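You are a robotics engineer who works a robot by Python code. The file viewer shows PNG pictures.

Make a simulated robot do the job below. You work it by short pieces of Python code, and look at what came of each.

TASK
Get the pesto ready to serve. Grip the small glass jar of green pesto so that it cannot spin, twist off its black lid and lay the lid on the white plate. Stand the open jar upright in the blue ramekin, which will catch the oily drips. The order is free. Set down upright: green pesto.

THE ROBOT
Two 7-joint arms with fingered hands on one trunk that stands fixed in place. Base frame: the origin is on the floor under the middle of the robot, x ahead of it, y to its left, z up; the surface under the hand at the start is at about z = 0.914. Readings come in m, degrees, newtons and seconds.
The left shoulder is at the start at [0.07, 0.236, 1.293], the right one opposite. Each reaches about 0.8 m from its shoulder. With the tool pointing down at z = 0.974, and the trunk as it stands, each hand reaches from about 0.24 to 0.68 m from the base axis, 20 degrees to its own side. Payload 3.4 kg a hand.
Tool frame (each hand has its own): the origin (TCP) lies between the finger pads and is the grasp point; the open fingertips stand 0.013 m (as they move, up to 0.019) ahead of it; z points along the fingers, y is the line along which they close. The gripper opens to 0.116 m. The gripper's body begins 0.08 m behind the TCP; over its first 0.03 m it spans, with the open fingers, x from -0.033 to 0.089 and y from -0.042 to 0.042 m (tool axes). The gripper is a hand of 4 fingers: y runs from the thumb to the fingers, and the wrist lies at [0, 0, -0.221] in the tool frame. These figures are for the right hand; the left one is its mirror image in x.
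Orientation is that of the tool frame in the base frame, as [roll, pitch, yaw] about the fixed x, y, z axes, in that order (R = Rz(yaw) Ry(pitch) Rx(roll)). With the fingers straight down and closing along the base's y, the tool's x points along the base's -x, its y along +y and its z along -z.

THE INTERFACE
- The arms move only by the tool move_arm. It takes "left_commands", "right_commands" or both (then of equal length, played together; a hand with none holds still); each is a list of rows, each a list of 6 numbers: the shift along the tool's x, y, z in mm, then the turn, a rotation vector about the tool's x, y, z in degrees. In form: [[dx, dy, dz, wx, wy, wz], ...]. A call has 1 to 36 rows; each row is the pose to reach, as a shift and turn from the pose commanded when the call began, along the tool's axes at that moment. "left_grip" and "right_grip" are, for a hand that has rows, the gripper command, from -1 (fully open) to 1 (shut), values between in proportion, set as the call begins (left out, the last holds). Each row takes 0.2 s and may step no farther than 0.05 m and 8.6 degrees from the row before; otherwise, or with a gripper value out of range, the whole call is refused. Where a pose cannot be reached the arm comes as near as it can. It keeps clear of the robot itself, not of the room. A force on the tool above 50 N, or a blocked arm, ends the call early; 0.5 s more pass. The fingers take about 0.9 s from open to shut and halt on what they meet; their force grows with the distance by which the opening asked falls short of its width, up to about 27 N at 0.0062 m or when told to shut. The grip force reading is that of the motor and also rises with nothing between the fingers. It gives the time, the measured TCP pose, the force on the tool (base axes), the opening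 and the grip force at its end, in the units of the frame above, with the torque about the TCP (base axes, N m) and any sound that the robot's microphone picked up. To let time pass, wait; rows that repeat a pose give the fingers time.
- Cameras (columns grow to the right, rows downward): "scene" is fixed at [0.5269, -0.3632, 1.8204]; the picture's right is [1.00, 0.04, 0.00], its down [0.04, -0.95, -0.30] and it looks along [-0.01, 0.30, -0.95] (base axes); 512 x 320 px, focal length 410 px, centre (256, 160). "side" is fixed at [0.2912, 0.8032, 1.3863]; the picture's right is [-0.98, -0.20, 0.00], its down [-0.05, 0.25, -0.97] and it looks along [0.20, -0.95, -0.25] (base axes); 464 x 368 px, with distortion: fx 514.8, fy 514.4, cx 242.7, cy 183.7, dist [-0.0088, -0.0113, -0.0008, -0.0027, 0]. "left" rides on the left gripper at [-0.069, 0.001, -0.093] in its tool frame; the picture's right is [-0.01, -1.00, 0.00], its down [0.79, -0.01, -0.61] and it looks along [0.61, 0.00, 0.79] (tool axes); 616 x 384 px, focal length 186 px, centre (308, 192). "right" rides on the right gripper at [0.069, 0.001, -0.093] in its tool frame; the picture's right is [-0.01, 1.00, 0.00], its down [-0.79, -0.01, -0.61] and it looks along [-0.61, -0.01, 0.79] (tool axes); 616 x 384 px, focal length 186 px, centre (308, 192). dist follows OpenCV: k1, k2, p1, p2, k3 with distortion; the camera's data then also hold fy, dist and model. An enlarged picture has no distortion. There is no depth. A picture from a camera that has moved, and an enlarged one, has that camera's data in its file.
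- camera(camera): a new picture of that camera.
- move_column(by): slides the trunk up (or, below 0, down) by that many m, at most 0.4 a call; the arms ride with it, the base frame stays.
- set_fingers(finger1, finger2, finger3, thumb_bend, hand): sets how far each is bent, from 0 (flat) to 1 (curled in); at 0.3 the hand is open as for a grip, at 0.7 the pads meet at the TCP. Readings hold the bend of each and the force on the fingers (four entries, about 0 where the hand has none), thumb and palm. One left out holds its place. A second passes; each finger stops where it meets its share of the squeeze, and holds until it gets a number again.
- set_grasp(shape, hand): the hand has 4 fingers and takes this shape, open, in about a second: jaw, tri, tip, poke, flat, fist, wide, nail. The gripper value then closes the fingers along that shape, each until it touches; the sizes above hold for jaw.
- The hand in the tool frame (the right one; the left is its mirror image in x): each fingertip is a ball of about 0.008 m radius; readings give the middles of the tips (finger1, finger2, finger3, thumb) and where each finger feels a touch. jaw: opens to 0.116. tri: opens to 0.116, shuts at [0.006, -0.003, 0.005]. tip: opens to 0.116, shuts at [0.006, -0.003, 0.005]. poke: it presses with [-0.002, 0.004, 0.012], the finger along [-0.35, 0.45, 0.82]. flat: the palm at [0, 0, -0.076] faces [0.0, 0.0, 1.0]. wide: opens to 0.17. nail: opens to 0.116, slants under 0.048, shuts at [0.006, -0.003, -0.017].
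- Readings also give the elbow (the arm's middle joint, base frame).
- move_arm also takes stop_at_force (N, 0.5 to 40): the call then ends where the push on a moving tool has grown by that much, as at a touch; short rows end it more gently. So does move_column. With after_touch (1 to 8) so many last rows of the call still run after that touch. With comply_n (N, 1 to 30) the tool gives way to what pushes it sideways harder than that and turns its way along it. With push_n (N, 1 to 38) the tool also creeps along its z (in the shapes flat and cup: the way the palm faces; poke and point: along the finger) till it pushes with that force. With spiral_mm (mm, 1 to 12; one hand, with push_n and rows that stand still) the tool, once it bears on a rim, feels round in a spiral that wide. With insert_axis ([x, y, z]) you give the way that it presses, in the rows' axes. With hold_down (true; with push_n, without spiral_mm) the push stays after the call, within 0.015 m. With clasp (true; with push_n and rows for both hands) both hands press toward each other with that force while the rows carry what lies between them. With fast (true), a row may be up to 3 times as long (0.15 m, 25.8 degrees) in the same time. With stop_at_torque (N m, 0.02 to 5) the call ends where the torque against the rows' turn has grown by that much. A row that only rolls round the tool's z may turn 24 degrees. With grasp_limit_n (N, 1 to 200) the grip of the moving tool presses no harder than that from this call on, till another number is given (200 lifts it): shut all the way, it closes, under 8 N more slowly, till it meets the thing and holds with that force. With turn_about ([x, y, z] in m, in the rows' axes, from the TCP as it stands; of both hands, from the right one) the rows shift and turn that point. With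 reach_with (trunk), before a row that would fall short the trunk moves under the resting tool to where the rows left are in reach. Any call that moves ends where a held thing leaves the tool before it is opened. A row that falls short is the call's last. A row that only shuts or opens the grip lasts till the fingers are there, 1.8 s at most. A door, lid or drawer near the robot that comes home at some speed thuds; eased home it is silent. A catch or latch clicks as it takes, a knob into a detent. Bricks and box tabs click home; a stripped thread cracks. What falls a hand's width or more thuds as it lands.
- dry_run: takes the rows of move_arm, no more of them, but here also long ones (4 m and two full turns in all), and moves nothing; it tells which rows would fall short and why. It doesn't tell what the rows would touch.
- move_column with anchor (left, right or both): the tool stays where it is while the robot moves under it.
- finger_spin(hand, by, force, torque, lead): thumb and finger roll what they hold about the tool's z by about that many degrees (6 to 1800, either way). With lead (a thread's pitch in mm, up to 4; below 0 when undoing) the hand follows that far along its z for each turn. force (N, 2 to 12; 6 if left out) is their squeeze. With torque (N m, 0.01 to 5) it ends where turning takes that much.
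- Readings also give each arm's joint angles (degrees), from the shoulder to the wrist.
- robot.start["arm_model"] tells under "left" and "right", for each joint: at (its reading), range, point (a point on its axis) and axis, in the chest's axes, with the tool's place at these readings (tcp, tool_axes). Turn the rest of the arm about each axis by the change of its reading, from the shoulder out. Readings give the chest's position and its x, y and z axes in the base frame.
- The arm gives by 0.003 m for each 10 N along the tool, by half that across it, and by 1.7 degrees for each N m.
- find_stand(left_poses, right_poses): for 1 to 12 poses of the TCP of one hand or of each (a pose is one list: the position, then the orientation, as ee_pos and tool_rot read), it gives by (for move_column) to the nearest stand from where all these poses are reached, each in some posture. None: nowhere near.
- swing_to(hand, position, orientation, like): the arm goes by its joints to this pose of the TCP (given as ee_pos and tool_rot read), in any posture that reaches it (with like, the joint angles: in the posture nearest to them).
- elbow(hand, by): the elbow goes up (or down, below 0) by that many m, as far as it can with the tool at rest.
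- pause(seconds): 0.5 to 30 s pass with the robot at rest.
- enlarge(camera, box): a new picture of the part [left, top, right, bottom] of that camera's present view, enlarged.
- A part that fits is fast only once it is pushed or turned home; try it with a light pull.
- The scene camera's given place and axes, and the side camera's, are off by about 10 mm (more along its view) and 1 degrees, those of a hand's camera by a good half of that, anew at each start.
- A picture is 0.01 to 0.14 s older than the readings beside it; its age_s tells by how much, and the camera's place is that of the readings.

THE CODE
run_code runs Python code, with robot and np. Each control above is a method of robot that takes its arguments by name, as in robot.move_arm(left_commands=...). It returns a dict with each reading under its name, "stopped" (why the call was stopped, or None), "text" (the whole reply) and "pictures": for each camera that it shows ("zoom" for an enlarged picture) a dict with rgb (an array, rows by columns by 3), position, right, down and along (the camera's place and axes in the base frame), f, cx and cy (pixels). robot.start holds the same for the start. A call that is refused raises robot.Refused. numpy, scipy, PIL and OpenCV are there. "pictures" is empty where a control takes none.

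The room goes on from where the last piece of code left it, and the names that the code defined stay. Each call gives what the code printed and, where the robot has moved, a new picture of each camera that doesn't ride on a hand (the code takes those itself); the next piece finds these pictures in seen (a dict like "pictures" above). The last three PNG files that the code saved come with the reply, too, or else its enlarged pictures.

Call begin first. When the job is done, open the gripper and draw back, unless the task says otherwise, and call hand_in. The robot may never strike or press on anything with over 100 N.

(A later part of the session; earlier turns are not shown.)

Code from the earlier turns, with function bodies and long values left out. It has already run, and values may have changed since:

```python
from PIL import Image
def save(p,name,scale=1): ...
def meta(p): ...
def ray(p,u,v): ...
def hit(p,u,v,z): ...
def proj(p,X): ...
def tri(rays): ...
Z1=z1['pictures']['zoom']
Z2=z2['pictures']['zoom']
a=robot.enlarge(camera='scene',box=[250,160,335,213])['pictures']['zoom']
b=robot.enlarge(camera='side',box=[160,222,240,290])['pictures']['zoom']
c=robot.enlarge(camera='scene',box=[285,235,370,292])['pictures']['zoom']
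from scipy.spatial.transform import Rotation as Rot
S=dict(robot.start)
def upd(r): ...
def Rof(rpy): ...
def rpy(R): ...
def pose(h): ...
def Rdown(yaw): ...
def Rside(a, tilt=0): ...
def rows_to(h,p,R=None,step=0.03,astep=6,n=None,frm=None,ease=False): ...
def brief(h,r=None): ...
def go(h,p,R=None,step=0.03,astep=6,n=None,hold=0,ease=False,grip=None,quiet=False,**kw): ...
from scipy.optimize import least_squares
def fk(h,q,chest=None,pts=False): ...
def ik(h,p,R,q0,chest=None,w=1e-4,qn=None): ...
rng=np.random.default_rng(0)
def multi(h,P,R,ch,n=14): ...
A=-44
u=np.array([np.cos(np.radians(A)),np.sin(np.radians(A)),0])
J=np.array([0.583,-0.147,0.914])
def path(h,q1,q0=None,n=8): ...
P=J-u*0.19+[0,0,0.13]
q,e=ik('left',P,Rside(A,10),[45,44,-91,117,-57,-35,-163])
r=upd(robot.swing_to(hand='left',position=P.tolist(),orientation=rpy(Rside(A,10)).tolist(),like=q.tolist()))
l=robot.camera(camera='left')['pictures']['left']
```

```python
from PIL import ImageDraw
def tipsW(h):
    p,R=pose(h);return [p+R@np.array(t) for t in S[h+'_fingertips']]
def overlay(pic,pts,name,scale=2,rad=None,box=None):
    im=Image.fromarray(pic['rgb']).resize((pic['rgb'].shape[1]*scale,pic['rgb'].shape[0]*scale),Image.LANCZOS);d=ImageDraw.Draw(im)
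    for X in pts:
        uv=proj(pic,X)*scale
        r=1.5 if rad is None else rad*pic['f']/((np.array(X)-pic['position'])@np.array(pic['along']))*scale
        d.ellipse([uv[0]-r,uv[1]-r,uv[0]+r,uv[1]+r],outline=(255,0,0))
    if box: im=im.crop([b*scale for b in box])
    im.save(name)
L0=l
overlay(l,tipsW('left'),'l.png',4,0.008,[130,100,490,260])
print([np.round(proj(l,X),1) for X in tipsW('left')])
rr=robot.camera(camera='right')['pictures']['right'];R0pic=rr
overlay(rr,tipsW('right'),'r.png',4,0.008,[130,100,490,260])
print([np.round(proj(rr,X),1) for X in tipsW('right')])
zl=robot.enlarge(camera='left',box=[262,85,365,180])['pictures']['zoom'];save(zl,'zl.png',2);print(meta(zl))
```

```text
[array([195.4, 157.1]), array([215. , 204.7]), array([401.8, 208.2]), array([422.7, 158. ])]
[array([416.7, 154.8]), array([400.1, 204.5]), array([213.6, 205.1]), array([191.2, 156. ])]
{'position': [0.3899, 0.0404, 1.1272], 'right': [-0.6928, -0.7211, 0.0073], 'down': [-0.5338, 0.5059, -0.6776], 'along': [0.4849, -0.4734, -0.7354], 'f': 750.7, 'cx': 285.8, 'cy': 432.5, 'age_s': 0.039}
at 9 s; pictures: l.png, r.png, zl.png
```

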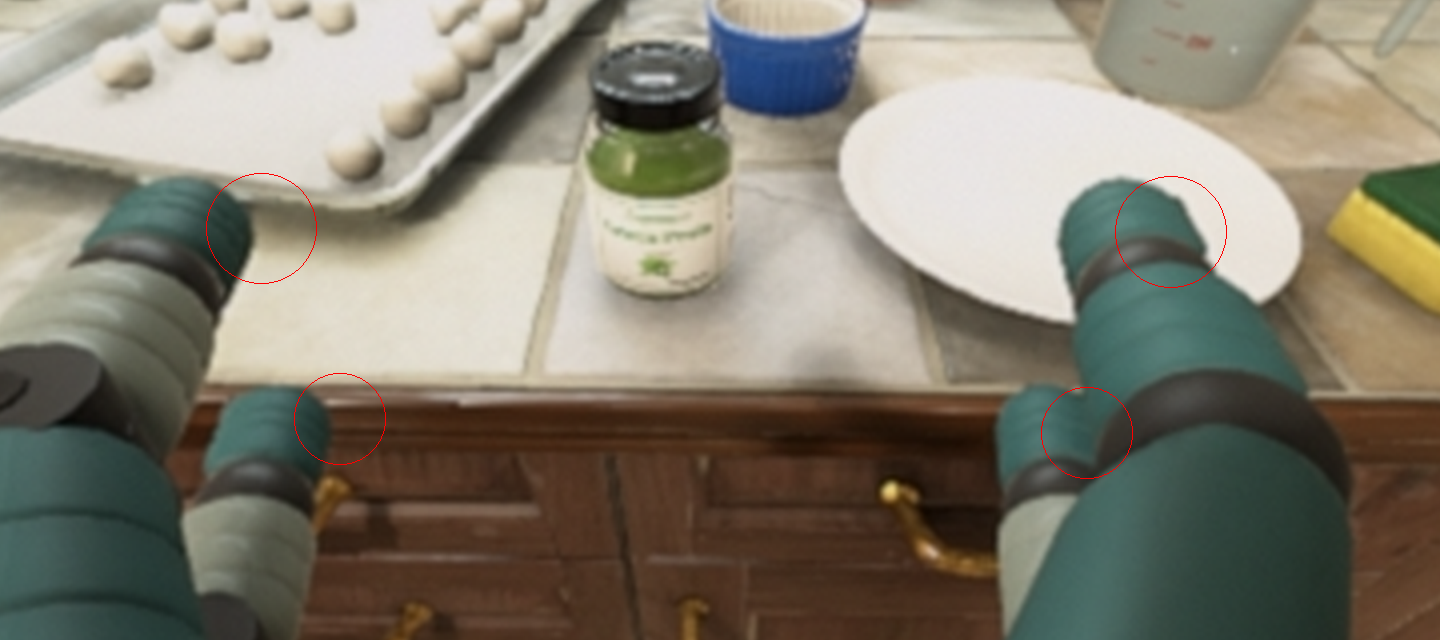

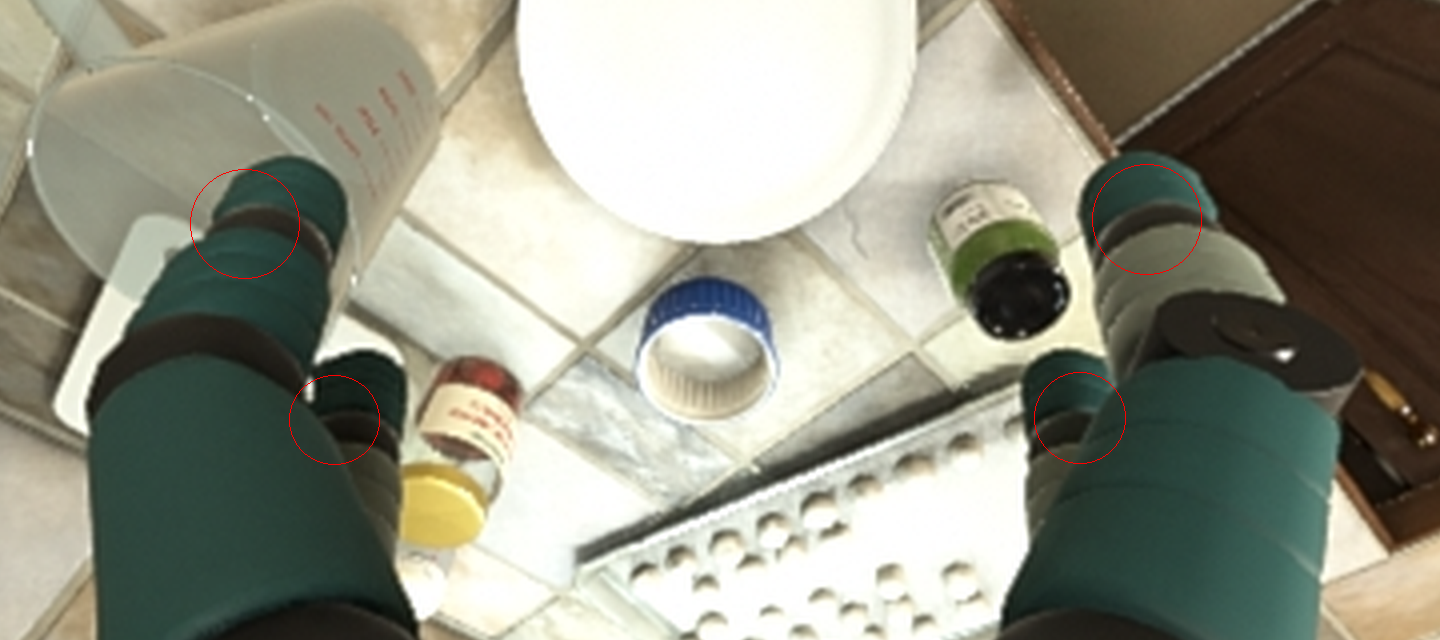

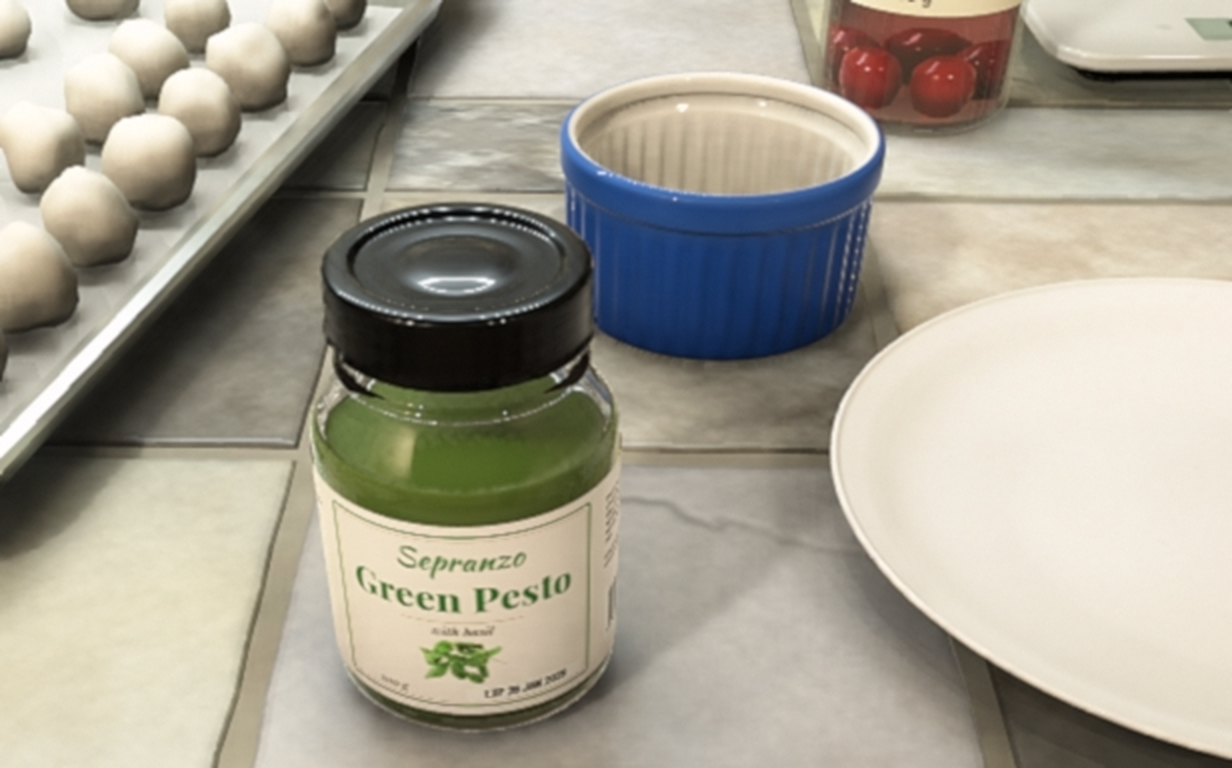

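```python
views=[]
def snap(h,box=None):
    p,R=pose(h)
    pic=robot.camera(camera=h)['pictures'][h] if box is None else robot.enlarge(camera=h,box=box)['pictures']['zoom']
    views.append(dict(h=h,p=p,R=R,pic=pic));return pic
BX=[154,60,462,252]
snap('right',BX);snap('left',[154,30,462,222])
go('right',[0.583,-0.147,1.11],Rdown(0),step=0.02,hold=1);snap('right',BX)
for yaw in (60,120,180):
    go('right',[0.583,-0.147,1.11],Rdown(yaw),astep=8,hold=1);snap('right',BX)
ims=[v['pic']['rgb'] for v in views[2:6]]
Image.fromarray(np.vstack([np.hstack(ims[:2]),np.hstack(ims[2:])])).save('m.png')
```

```text
right t 12.7 stop None pos [0.5829, -0.1482, 1.1097] rot [180.0, -0.2, 179.9] F [-0.1, 0.2, 0.5] T [-0.01, 0.01, 0.0] w 0.1158 gf 0.1 ff [0.0, 0.0, 0.0, 0.0, 0.0, 0.0] q [94.6, 24.1, -90.5, 64.1, -86.8, 93.2, 130.1]
right t 15.0 stop None pos [0.584, -0.1466, 1.1101] rot [-179.9, 0.0, -119.8] F [0.6, -0.2, 0.3] T [0.01, 0.05, 0.03] w 0.1158 gf 0.1 ff [0.0, 0.1, 0.1, 0.0, 0.0, 0.0] q [94.1, 24.0, -89.4, 64.5, -87.8, 93.5, 70.3]
right t 17.1 stop None pos [0.5812, -0.1456, 1.1102] rot [179.8, -0.1, -60.3] F [0.2, 0.1, -0.4] T [-0.01, -0.02, -0.04] w 0.1158 gf 0.1 ff [0.0, 0.0, 0.0, 0.0, 0.0, 0.0] q [93.7, 24.1, -88.6, 64.8, -88.3, 94.3, 11.1]
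right t 19.2 stop None pos [0.5847, -0.1479, 1.1098] rot [179.9, -0.2, 0.2] F [0.3, -0.7, -0.6] T [-0.01, 0.01, -0.01] w 0.1158 gf 0.0 ff [0.1, 0.0, 0.0, 0.0, 0.0, 0.0] q [93.2, 24.2, -87.8, 64.5, -89.1, 94.0, -49.8]
at 19 s; pictures: scene, side, m.png
```

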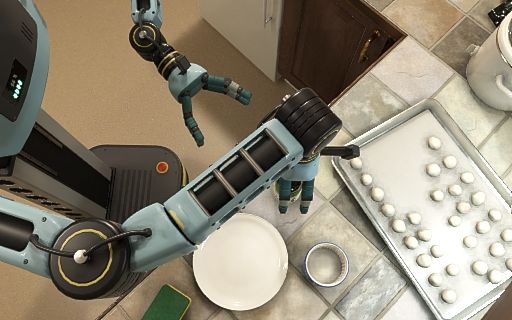

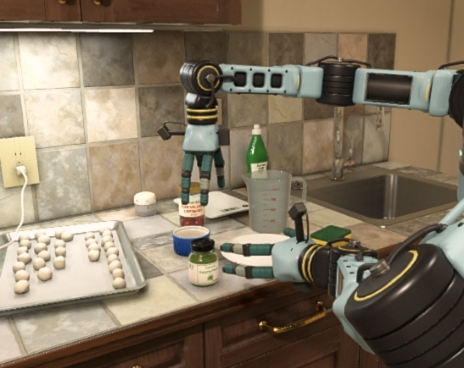

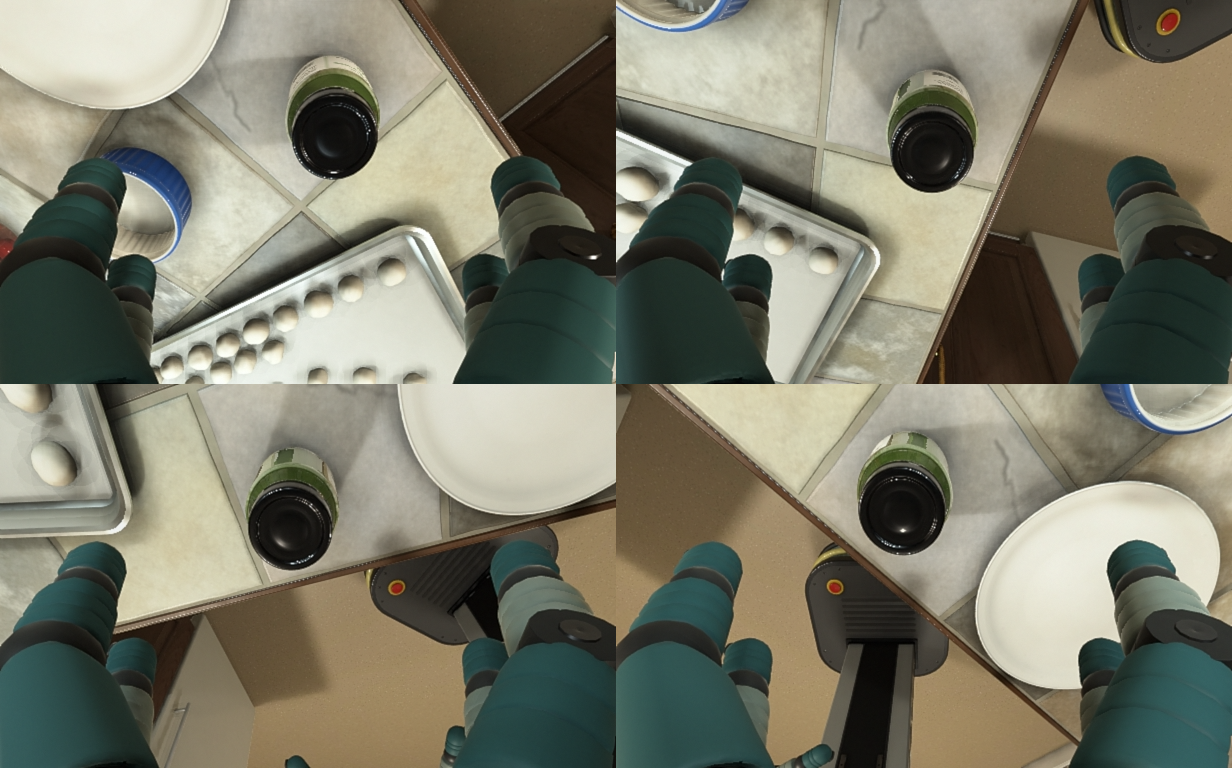

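```python
def Rtilt(t,head=0,yaw=0): # lean tool z by t deg toward heading
    ax=np.array([np.sin(np.radians(head)),-np.cos(np.radians(head)),0])
    return Rot.from_rotvec(ax*np.radians(t)).as_matrix()@Rdown(yaw)
print(Rtilt(15)[:,2])
go('right',[0.583,-0.137,1.06],Rdown(90),astep=8,hold=1);snap('right',BX)
go('right',[0.583,-0.137,1.06],Rdown(0),astep=8,hold=1);snap('right',BX)
go('right',[0.62,-0.23,1.12],Rtilt(15),hold=1);snap('right',BX)
go('right',[0.665,-0.305,1.07],Rtilt(20),hold=1);snap('right',BX)
go('right',[0.56,-0.30,1.10],Rtilt(0),hold=1);snap('right',BX)
ims=[v['pic']['rgb'] for v in views[5:11]]
Image.fromarray(np.vstack([np.hstack(ims[:2]),np.hstack(ims[2:4]),np.hstack(ims[4:])])).save('m.png')
```

```text
[ 0.25881905  0.         -0.96592583]
right t 22.1 stop None pos [0.5829, -0.1374, 1.0608] rot [179.7, 0.0, -90.1] F [-0.1, -0.3, -0.9] T [0.02, -0.02, -0.01] w 0.1158 gf 0.1 ff [0.1, 0.0, 0.1, 0.0, 0.1, 0.0] q [91.3, 22.7, -93.2, 63.8, -87.6, 88.3, 41.1]
right t 25.0 stop None pos [0.5823, -0.1368, 1.0598] rot [179.8, 0.0, 180.0] F [0.5, -0.1, 0.6] T [-0.02, -0.02, 0.01] w 0.1158 gf 0.1 ff [0.1, 0.0, 0.0, 0.0, 0.2, 0.0] q [91.3, 23.1, -93.2, 64.8, -87.8, 87.8, 131.6]
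right t 27.1 stop None pos [0.6206, -0.2298, 1.1199] rot [179.9, 15.2, -179.8] F [-0.4, -0.3, -0.2] T [0.0, 0.0, -0.01] w 0.1158 gf 0.0 ff [0.0, 0.1, 0.0, 0.1, 0.0, 0.1] q [96.6, 39.3, -91.5, 75.7, -94.8, 81.4, 126.8]
right t 28.5 stop None pos [0.6657, -0.3052, 1.0687] rot [-179.7, 20.0, 179.8] F [-0.7, -0.3, 0.0] T [0.03, -0.02, -0.03] w 0.1158 gf 0.0 ff [0.0, 0.1, 0.1, 0.0, 0.1, 0.0] q [90.1, 41.2, -91.9, 63.9, -97.5, 70.0, 114.5]
right t 29.9 stop None pos [0.5588, -0.3005, 1.0997] rot [179.7, 0.1, -179.8] F [-0.9, -0.1, 0.1] T [0.01, -0.02, -0.02] w 0.1158 gf 0.0 ff [0.1, 0.1, 0.0, 0.1, 0.0, 0.1] q [96.3, 47.9, -93.2, 76.0, -86.2, 92.0, 118.0]
at 30 s; pictures: scene, side, m.png
```

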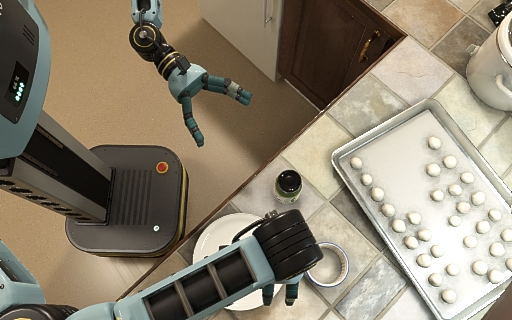

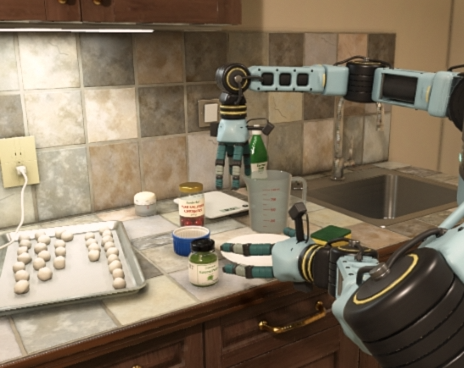

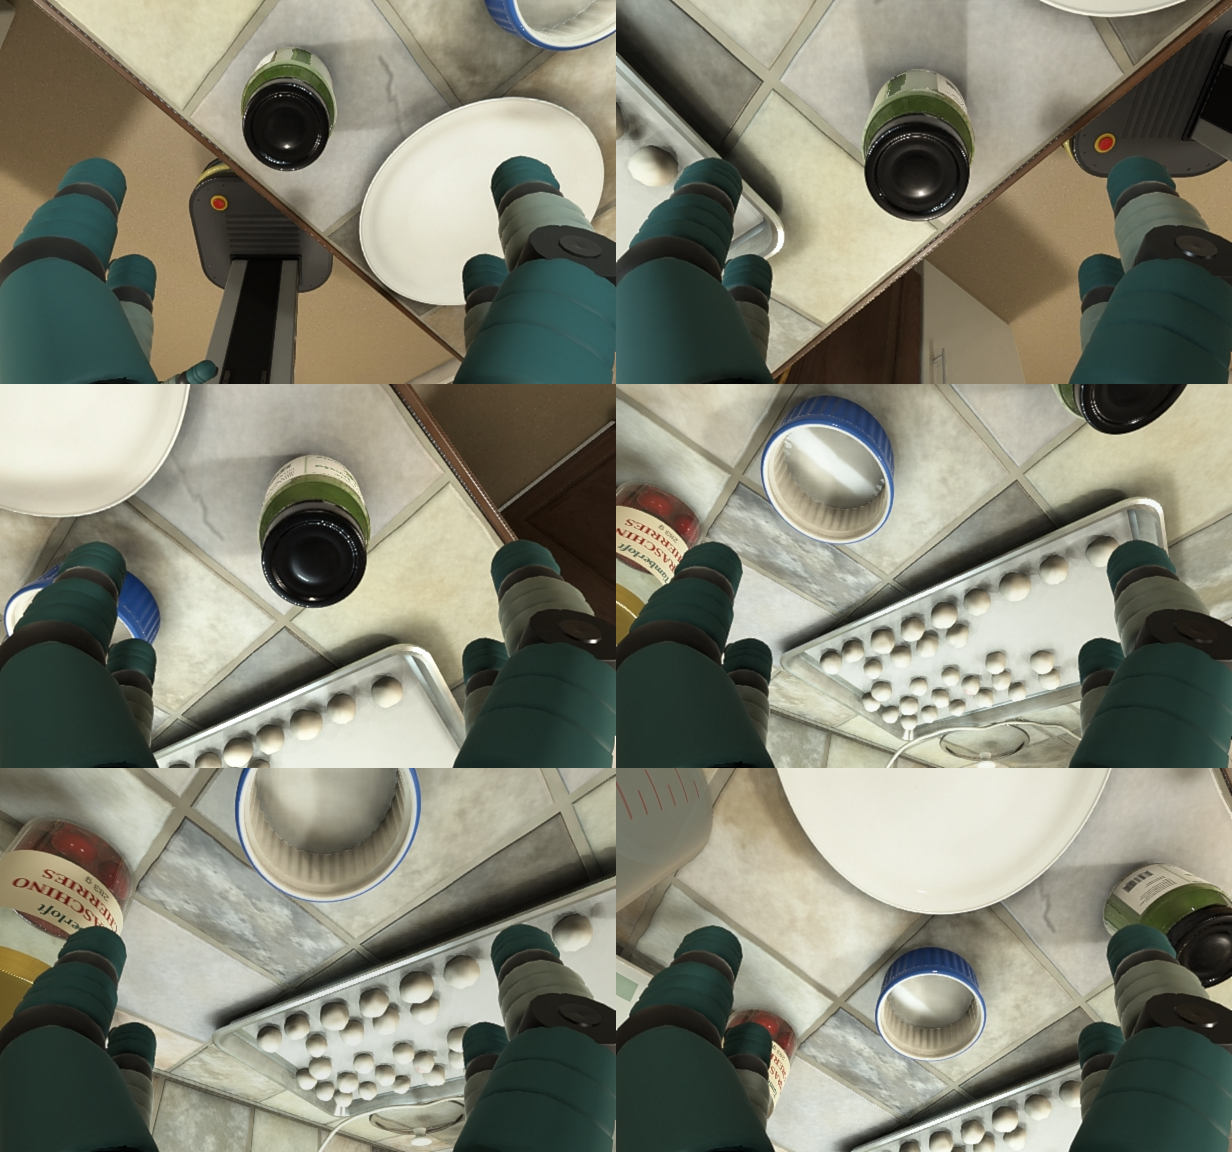

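```python
import cv2
sc=robot.enlarge(camera='scene',box=[190,130,400,320])['pictures']['zoom']
allv=views+[dict(h='scene',p=np.zeros(3),R=np.eye(3),pic=Z1),dict(h='scene',p=np.zeros(3),R=np.eye(3),pic=a),dict(h='scene',p=np.zeros(3),R=np.eye(3),pic=c),dict(h='side',p=np.zeros(3),R=np.eye(3),pic=Z2),dict(h='left',p=views[1]['p'],R=views[1]['R'],pic=zl)]
X0,Y0,RES,N=0.35,-0.50,0.0006,900
def rect(pic,z=0.914):
    gx,gy=np.meshgrid(X0+np.arange(N)*RES,Y0+np.arange(N)*RES)
    D=np.stack([gx,gy,np.full_like(gx,z)],-1)-np.array(pic['position'])
    al=D@np.array(pic['along']);uu=pic['cx']+pic['f']*(D@np.array(pic['right']))/al-0.5;vv=pic['cy']+pic['f']*(D@np.array(pic['down']))/al-0.5
    H,W=pic['rgb'].shape[:2]
    m=(al>0.02)&(uu>2)&(uu<W-3)&(vv>2)&(vv<H-3)
    im=cv2.remap(np.asarray(pic['rgb']).astype(np.uint8),uu.astype(np.float32),vv.astype(np.float32),cv2.INTER_CUBIC);im[~m]=0
    return im,m
sift=cv2.SIFT_create(contrastThreshold=0.008)
feats=[]
for v in allv:
    im,m=rect(v['pic']);g=cv2.createCLAHE(2.0,(8,8)).apply(cv2.cvtColor(im,cv2.COLOR_RGB2GRAY))
    k,d=sift.detectAndCompute(g,cv2.erode(m.astype(np.uint8),np.ones((15,15),np.uint8)))
    feats.append((np.array([[X0+x.pt[0]*RES,Y0+x.pt[1]*RES,0.914] for x in k]),d))
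M=[]
bf=cv2.BFMatcher()
for i in range(len(allv)):
  for j in range(i+1,len(allv)):
    ms=[m for m,n in bf.knnMatch(feats[i][1],feats[j][1],k=2) if m.distance<0.8*n.distance and np.linalg.norm(feats[i][0][m.queryIdx]-feats[j][0][m.trainIdx])<0.045]
    if len(ms)<8: continue
    Pa=np.array([feats[i][0][m.queryIdx] for m in ms]);Pb=np.array([feats[j][0][m.trainIdx] for m in ms])
    H,inl=cv2.estimateAffine2D((Pa[:,:2]*1000).astype(np.float32),(Pb[:,:2]*1000).astype(np.float32),ransacReprojThreshold=1.5)
    if H is None or inl.sum()<8: continue
    idx=np.where(inl.ravel())[0];idx=rng.permutation(idx)[:30]
    M.append((i,j,Pa[idx],Pb[idx]))
print([(i,j,len(p)) for i,j,p,_ in M])
cams=['right','left','scene','side']
def corr(v,x,pv=None):
    k=cams.index(v['h']);dt=x[6*k:6*k+3];dr=x[6*k+3:6*k+6];R=v['R'];pic=v['pic']
    Q=Rot.from_rotvec(R@dr).as_matrix();o=np.array(pic['position'])+R@dt
    if pv is not None: Q=Rot.from_rotvec(pv[3:]).as_matrix()@Q;o=o+pv[:3]
    return o,Q
def res(x):
    z=x[24];out=[];C=[corr(v,x,x[25+6*i:31+6*i] if v['h'] in('left','right') else None) for i,v in enumerate(allv)]
    def H(i,P):
        o,Q=C[i];d=(P-np.array(allv[i]['pic']['position']))@Q.T
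        return o+d*((z-o[2])/d[:,2])[:,None]
    for i,j,Pa,Pb in M: out.append(((H(i,Pa)-H(j,Pb))[:,:2]/0.0007).ravel())
    out=np.concatenate(out);out=np.sign(out)*np.sqrt(2*np.log1p(out**2/2))
    pr=np.r_[x[:12]/np.tile([.005]*3+[.01]*3,2),x[12:24]/np.tile([.012]*3+[.018]*3,2),(z-0.914)/0.003,x[25:]/np.tile([.0005]*3+[.002]*3,len(allv))]
    return np.r_[out,pr]
x0=np.zeros(25+6*len(allv));x0[24]=0.914
s=least_squares(res,x0,x_scale=0.003,max_nfev=60);XC=s.x
for k,n in enumerate(cams):print(n,np.round(XC[6*k:6*k+3]*1000,1),np.round(np.degrees(XC[6*k+3:6*k+6]),2))
print('z',XC[24],np.median(np.abs(s.fun)),s.status)
```

```text
[(0, 1, 24), (0, 2, 30), (0, 3, 30), (0, 4, 30), (0, 5, 30), (0, 6, 30), (0, 7, 30), (0, 8, 30), (0, 9, 30), (0, 10, 30), (0, 11, 30), (0, 12, 30), (0, 13, 15), (0, 14, 30), (0, 15, 30), (1, 2, 30), (1, 3, 30), (1, 4, 30), (1, 5, 30), (1, 6, 30), (1, 7, 30), (1, 8, 15), (1, 10, 17), (1, 11, 29), (1, 12, 17), (1, 14, 30), (1, 15, 30), (2, 3, 30), (2, 4, 30), (2, 5, 30), (2, 6, 30), (2, 7, 30), (2, 8, 30), (2, 9, 30), (2, 10, 30), (2, 11, 30), (2, 12, 30), (2, 13, 30), (2, 14, 30), (2, 15, 30), (3, 4, 30), (3, 5, 30), (3, 6, 30), (3, 7, 30), (3, 8, 30), (3, 9, 30), (3, 10, 30), (3, 11, 30), (3, 12, 30), (3, 13, 30), (3, 14, 30), (3, 15, 30), (4, 5, 30), (4, 6, 30), (4, 7, 30), (4, 8, 30), (4, 10, 30), (4, 11, 30), (4, 12, 30), (4, 14, 30), (4, 15, 30), (5, 6, 30), (5, 7, 30), (5, 8, 16), (5, 10, 30), (5, 11, 30), (5, 12, 30), (5, 13, 13), (5, 14, 30), (5, 15, 30), (6, 7, 30), (6, 8, 30), (6, 9, 26), (6, 10, 30), (6, 11, 30), (6, 12, 30), (6, 14, 30), (6, 15, 30), (7, 8, 30), (7, 9, 30), (7, 10, 30), (7, 11, 30), (7, 12, 30), (7, 13, 30), (7, 14, 30), (7, 15, 30), (8, 9, 30), (8, 10, 30), (8, 11, 30), (8, 12, 30), (8, 13, 30), (8, 14, 30), (8, 15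, 30), (9, 10, 30), (9, 11, 30), (9, 13, 30), (9, 14, 30), (9, 15, 30), (10, 11, 30), (10, 12, 28), (10, 13, 30), (10, 14, 30), (10, 15, 30), (11, 12, 30), (11, 13, 30), (11, 14, 30), (11, 15, 30), (12, 14, 30), (12, 15, 30), (13, 14, 17), (14, 15, 30)]
right [ 0.6  0.7 -9.7] [ 0.47 -0.25 -0.03]
left [ 1.6 -6.9  2.4] [ 0.31 -0.37  0.24]
scene [-3.4  3.4 -6.8] [ 0.89  0.08 -1.2 ]
side [ 9.2  1.  -2.2] [ 0.22 -0.56  0.42]
z 0.9147511029135859 0.2438162267436745 2
at 30 s; pictures: 049_zoom.png
```

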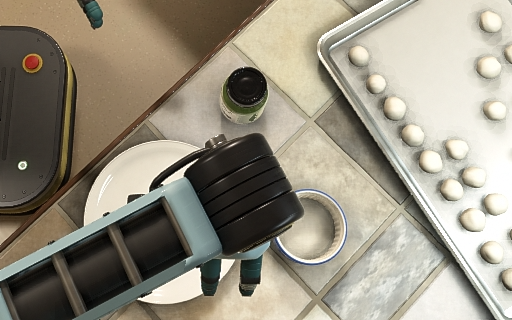

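```python
def fix(pic,h,R=None):
    v=dict(h=h,R=(np.eye(3) if h in('scene','side') else (pose(h)[1] if R is None else R)),pic=pic)
    o,Q=corr(v,XC);n=dict(pic);n['position']=o
    for k in('right','down','along'):n[k]=Q@np.array(pic[k])
    return n
FV=[fix(v['pic'],v['h'],v['R']) for v in views]
fa,fb,fc=fix(a,'scene'),fix(b,'side'),fix(c,'scene');fzl=fix(zl,'left',views[1]['R'])
print('lid',tri([ray(fa,240,125),ray(fb,246.5,111),ray(fzl,229,131.5),ray(FV[7],314,175),ray(FV[6],301,172)]))
print('ram',tri([ray(fc,253,167),ray(fb,183,57),ray(fzl,361,69),ray(FV[8],211,95)]))
def circ(cx,cy,z,r,n=72): return [np.array([cx+r*np.cos(t),cy+r*np.sin(t),z]) for t in np.linspace(0,2*np.pi,n,endpoint=False)]
def ov(pic,pts,scale=2):
    im=Image.fromarray(pic['rgb']).resize((pic['rgb'].shape[1]*scale,pic['rgb'].shape[0]*scale),Image.LANCZOS);d=ImageDraw.Draw(im)
    for X in pts:
        uv=proj(pic,X)*scale;d.ellipse([uv[0]-1,uv[1]-1,uv[0]+1,uv[1]+1],fill=(255,0,0))
    return im
Lc=tri([ray(fa,240,125),ray(fb,246.5,111),ray(fzl,229,131.5),ray(FV[7],314,175),ray(FV[6],301,172)])[0]
Rc=tri([ray(fc,253,167),ray(fb,183,57),ray(fzl,361,69),ray(FV[8],211,95)])[0]
pts=circ(*Lc,0.024)+circ(Lc[0],Lc[1],Lc[2]-0.015,0.024)+circ(Lc[0],Lc[1],0.917,0.029)+circ(Lc[0],Lc[1],0.975,0.03)+circ(*Rc,0.045)+circ(Rc[0],Rc[1],0.915,0.04)
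ov(fb,pts).save('a.png');ov(fzl,pts).save('b.png')
Image.fromarray(np.vstack([np.array(ov(FV[7],pts)),np.array(ov(FV[8],pts))])).save('c.png')
```

```text
lid (array([ 0.58720352, -0.13402602,  1.0024284 ]), [np.float64(0.0007962007146218246), np.float64(0.0007914916613042703), np.float64(0.0003809759256667003), np.float64(0.0015049723654218462), np.float64(0.0014910113935293916)])
ram (array([ 0.66345355, -0.29592078,  0.95886261]), [np.float64(0.0018632850965752128), np.float64(0.002167858871586156), np.float64(0.001498067262735336), np.float64(0.005112893308736448)])
at 30 s; pictures: a.png, b.png, c.png
```

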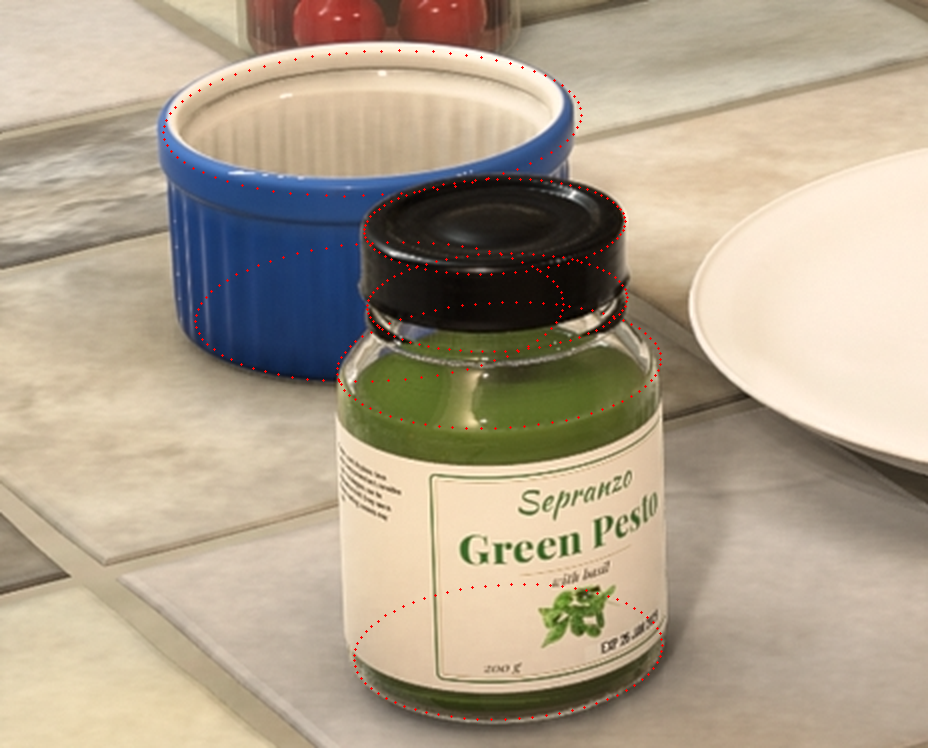

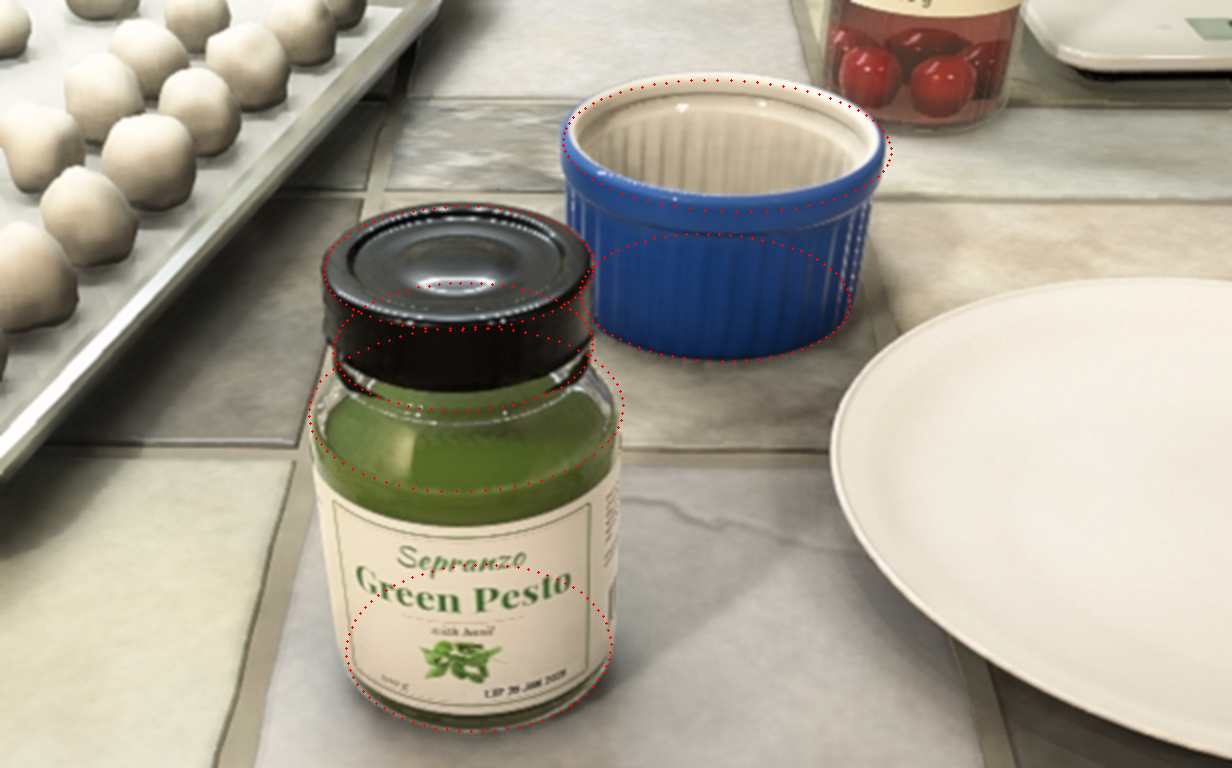

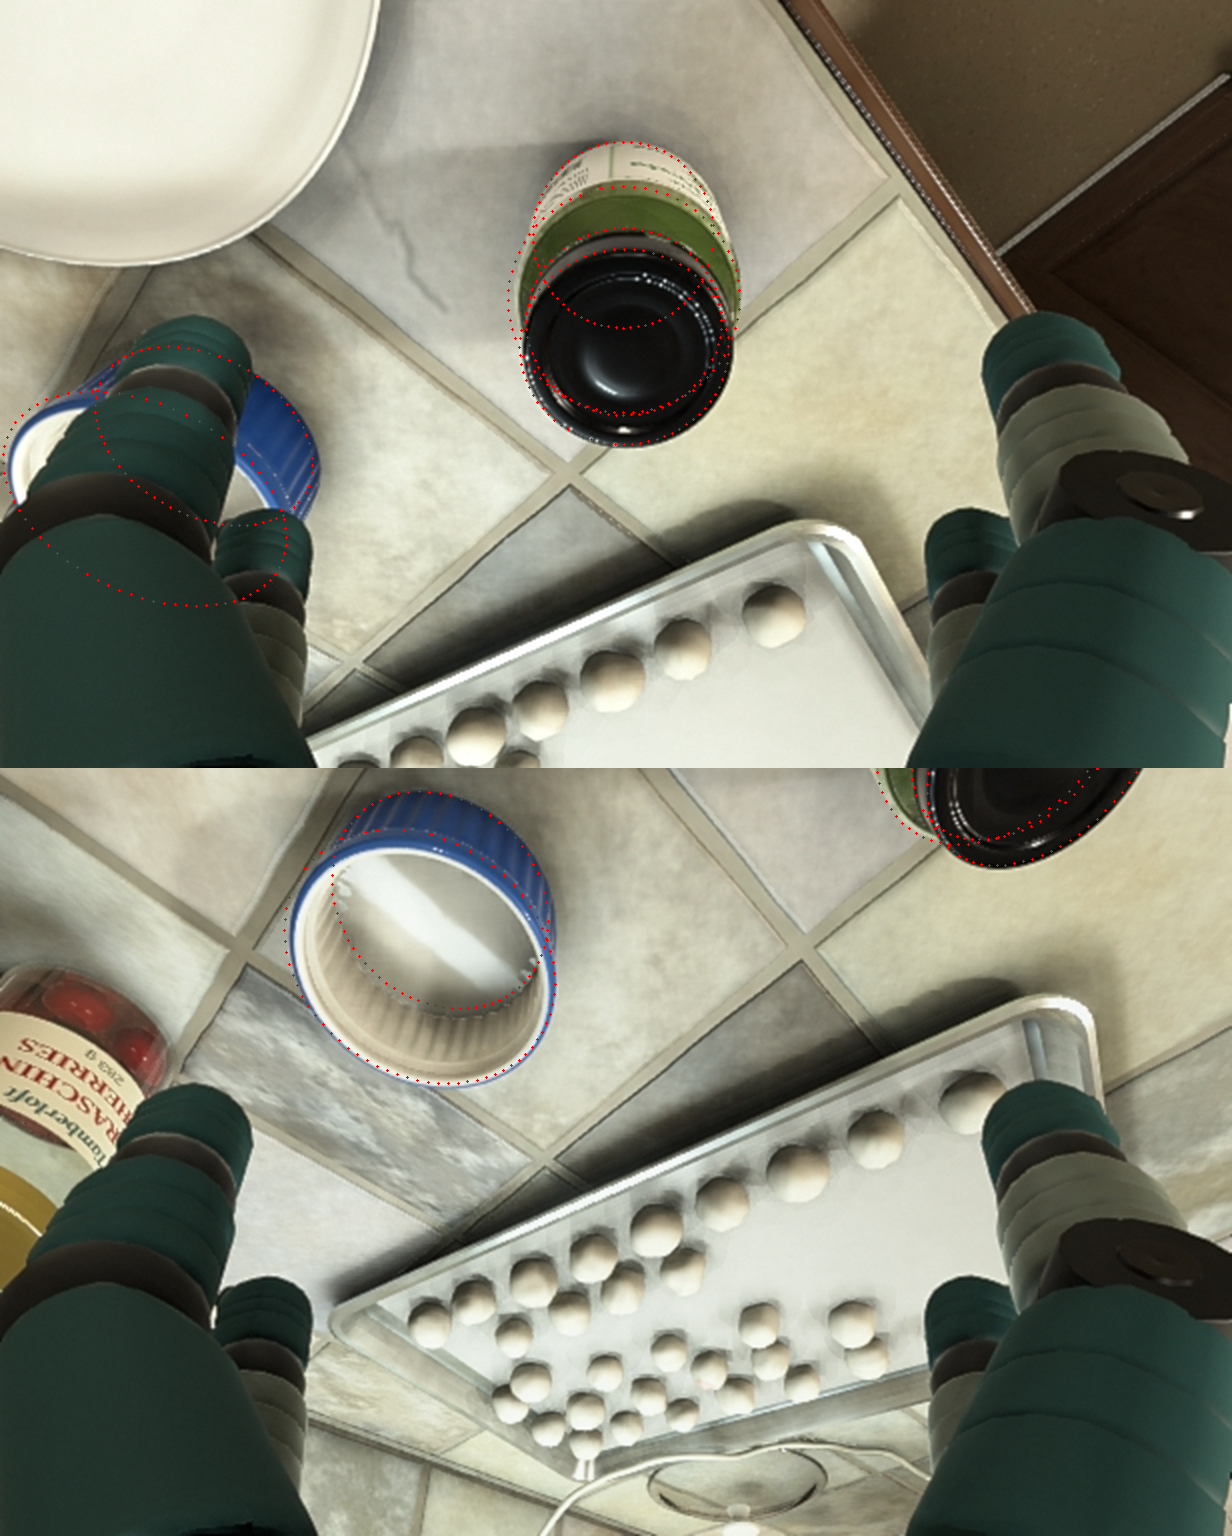

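```python
J=np.array([0.5875,-0.1338,0.915]);RAM=np.array([0.665,-0.295,0.962])
RL=Rside(A,2)
go('right',[0.55,-0.28,1.14],Rdown(0),quiet=True)
go('left',J-u*0.12+[0,0,0.06],RL,step=0.02,grip=-0.6)
go('left',J-u*0.06+[0,0,0.042],RL,step=0.012,hold=1,stop_at_force=8)
lp=fix(robot.camera(camera='left')['pictures']['left'],'left')
jp=circ(J[0],J[1],1.0025,0.0243)+circ(J[0],J[1],0.917,0.029)+circ(J[0],J[1],0.975,0.03)
ov(lp,jp+tipsW('left')).save('a.png')
def zs(cam,box,name,scale=2,pts=None):
    p=robot.enlarge(camera=cam,box=box)['pictures']['zoom'];p=fix(p,cam)
    ov(p,pts or [],scale).save(name);return p
_=zs('side',[165,215,285,305],'b.png')
print(S['left_fingertips'])
```

```text
left t 32.8 stop None pos [0.5002, -0.0508, 0.9753] rot [-172.4, 88.0, 143.4] F [-0.4, 0.6, -0.1] T [0.02, -0.01, 0.02] w 0.0922 gf 0.0 ff [0.0, 0.0, 0.0, 0.0, 0.0, 0.0] q [49.1, 32.6, -99.4, 96.3, -72.4, -37.9, -141.2]
left t 35.8 stop None pos [0.5446, -0.0912, 0.9558] rot [177.0, 87.8, 132.9] F [0.1, 0.2, -0.3] T [0.01, 0.02, 0.02] w 0.0922 gf 0.0 ff [0.0, 0.0, 0.0, 0.1, 0.0, 0.1] q [49.9, 20.3, -98.1, 78.9, -75.9, -34.5, -133.9]
[[-0.0183, 0.0536, 0.0051], [0.0185, 0.0543, 0.0047], [0.019, -0.0541, 0.0047], [-0.0187, -0.0541, 0.0047]]
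at 36 s; pictures: scene, side, a.png, b.png
```

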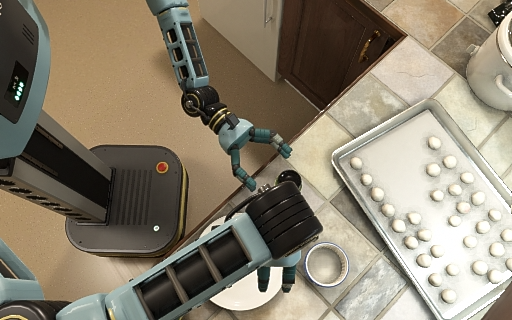

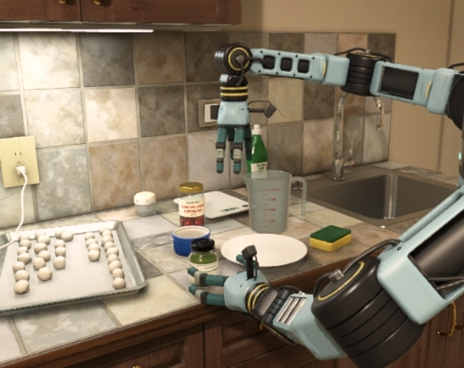

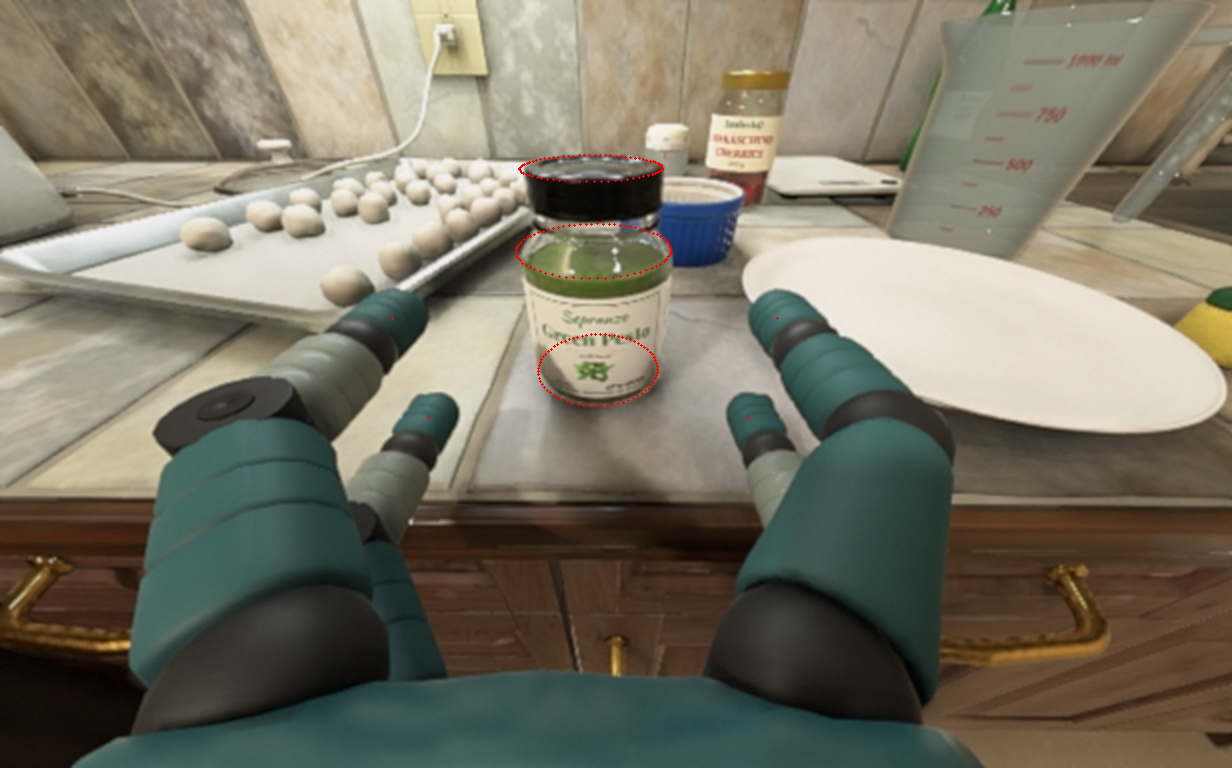

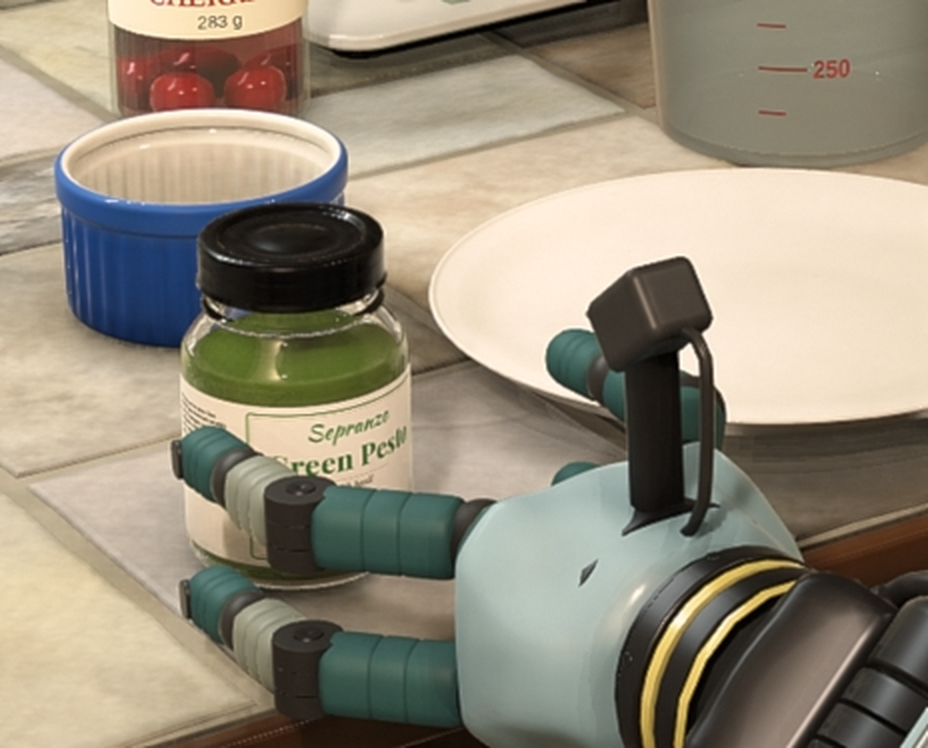

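```python
go('left',J-u*0.002+[0,0,0.0355],RL,step=0.008,hold=1,stop_at_force=5)
lp=fix(robot.camera(camera='left')['pictures']['left'],'left')
ov(lp,jp+tipsW('left')).save('a.png')
_=zs('side',[165,215,285,305],'b.png')
p,R=pose('left');print(R.T@(J+[0,0,0.0355]-p),np.round(tipsW('left'),4))
```

```text
left t 38.7 stop None pos [0.5866, -0.1339, 0.9512] rot [-175.3, 88.0, 141.0] F [-1.1, -0.7, 0.5] T [-0.04, 0.0, -0.01] w 0.0922 gf 0.0 ff [0.2, 0.0, 0.0, 0.1, 0.0, 0.1] q [51.7, 7.4, -98.0, 59.9, -81.6, -32.0, -122.9]
[0.00067736 0.00069606 0.00060554] [[ 0.6278 -0.0991  0.9692]
 [ 0.627  -0.0975  0.9324]
 [ 0.5521 -0.1758  0.9322]
 [ 0.5531 -0.1767  0.9699]]
at 39 s; pictures: scene, side, a.png, b.png
```

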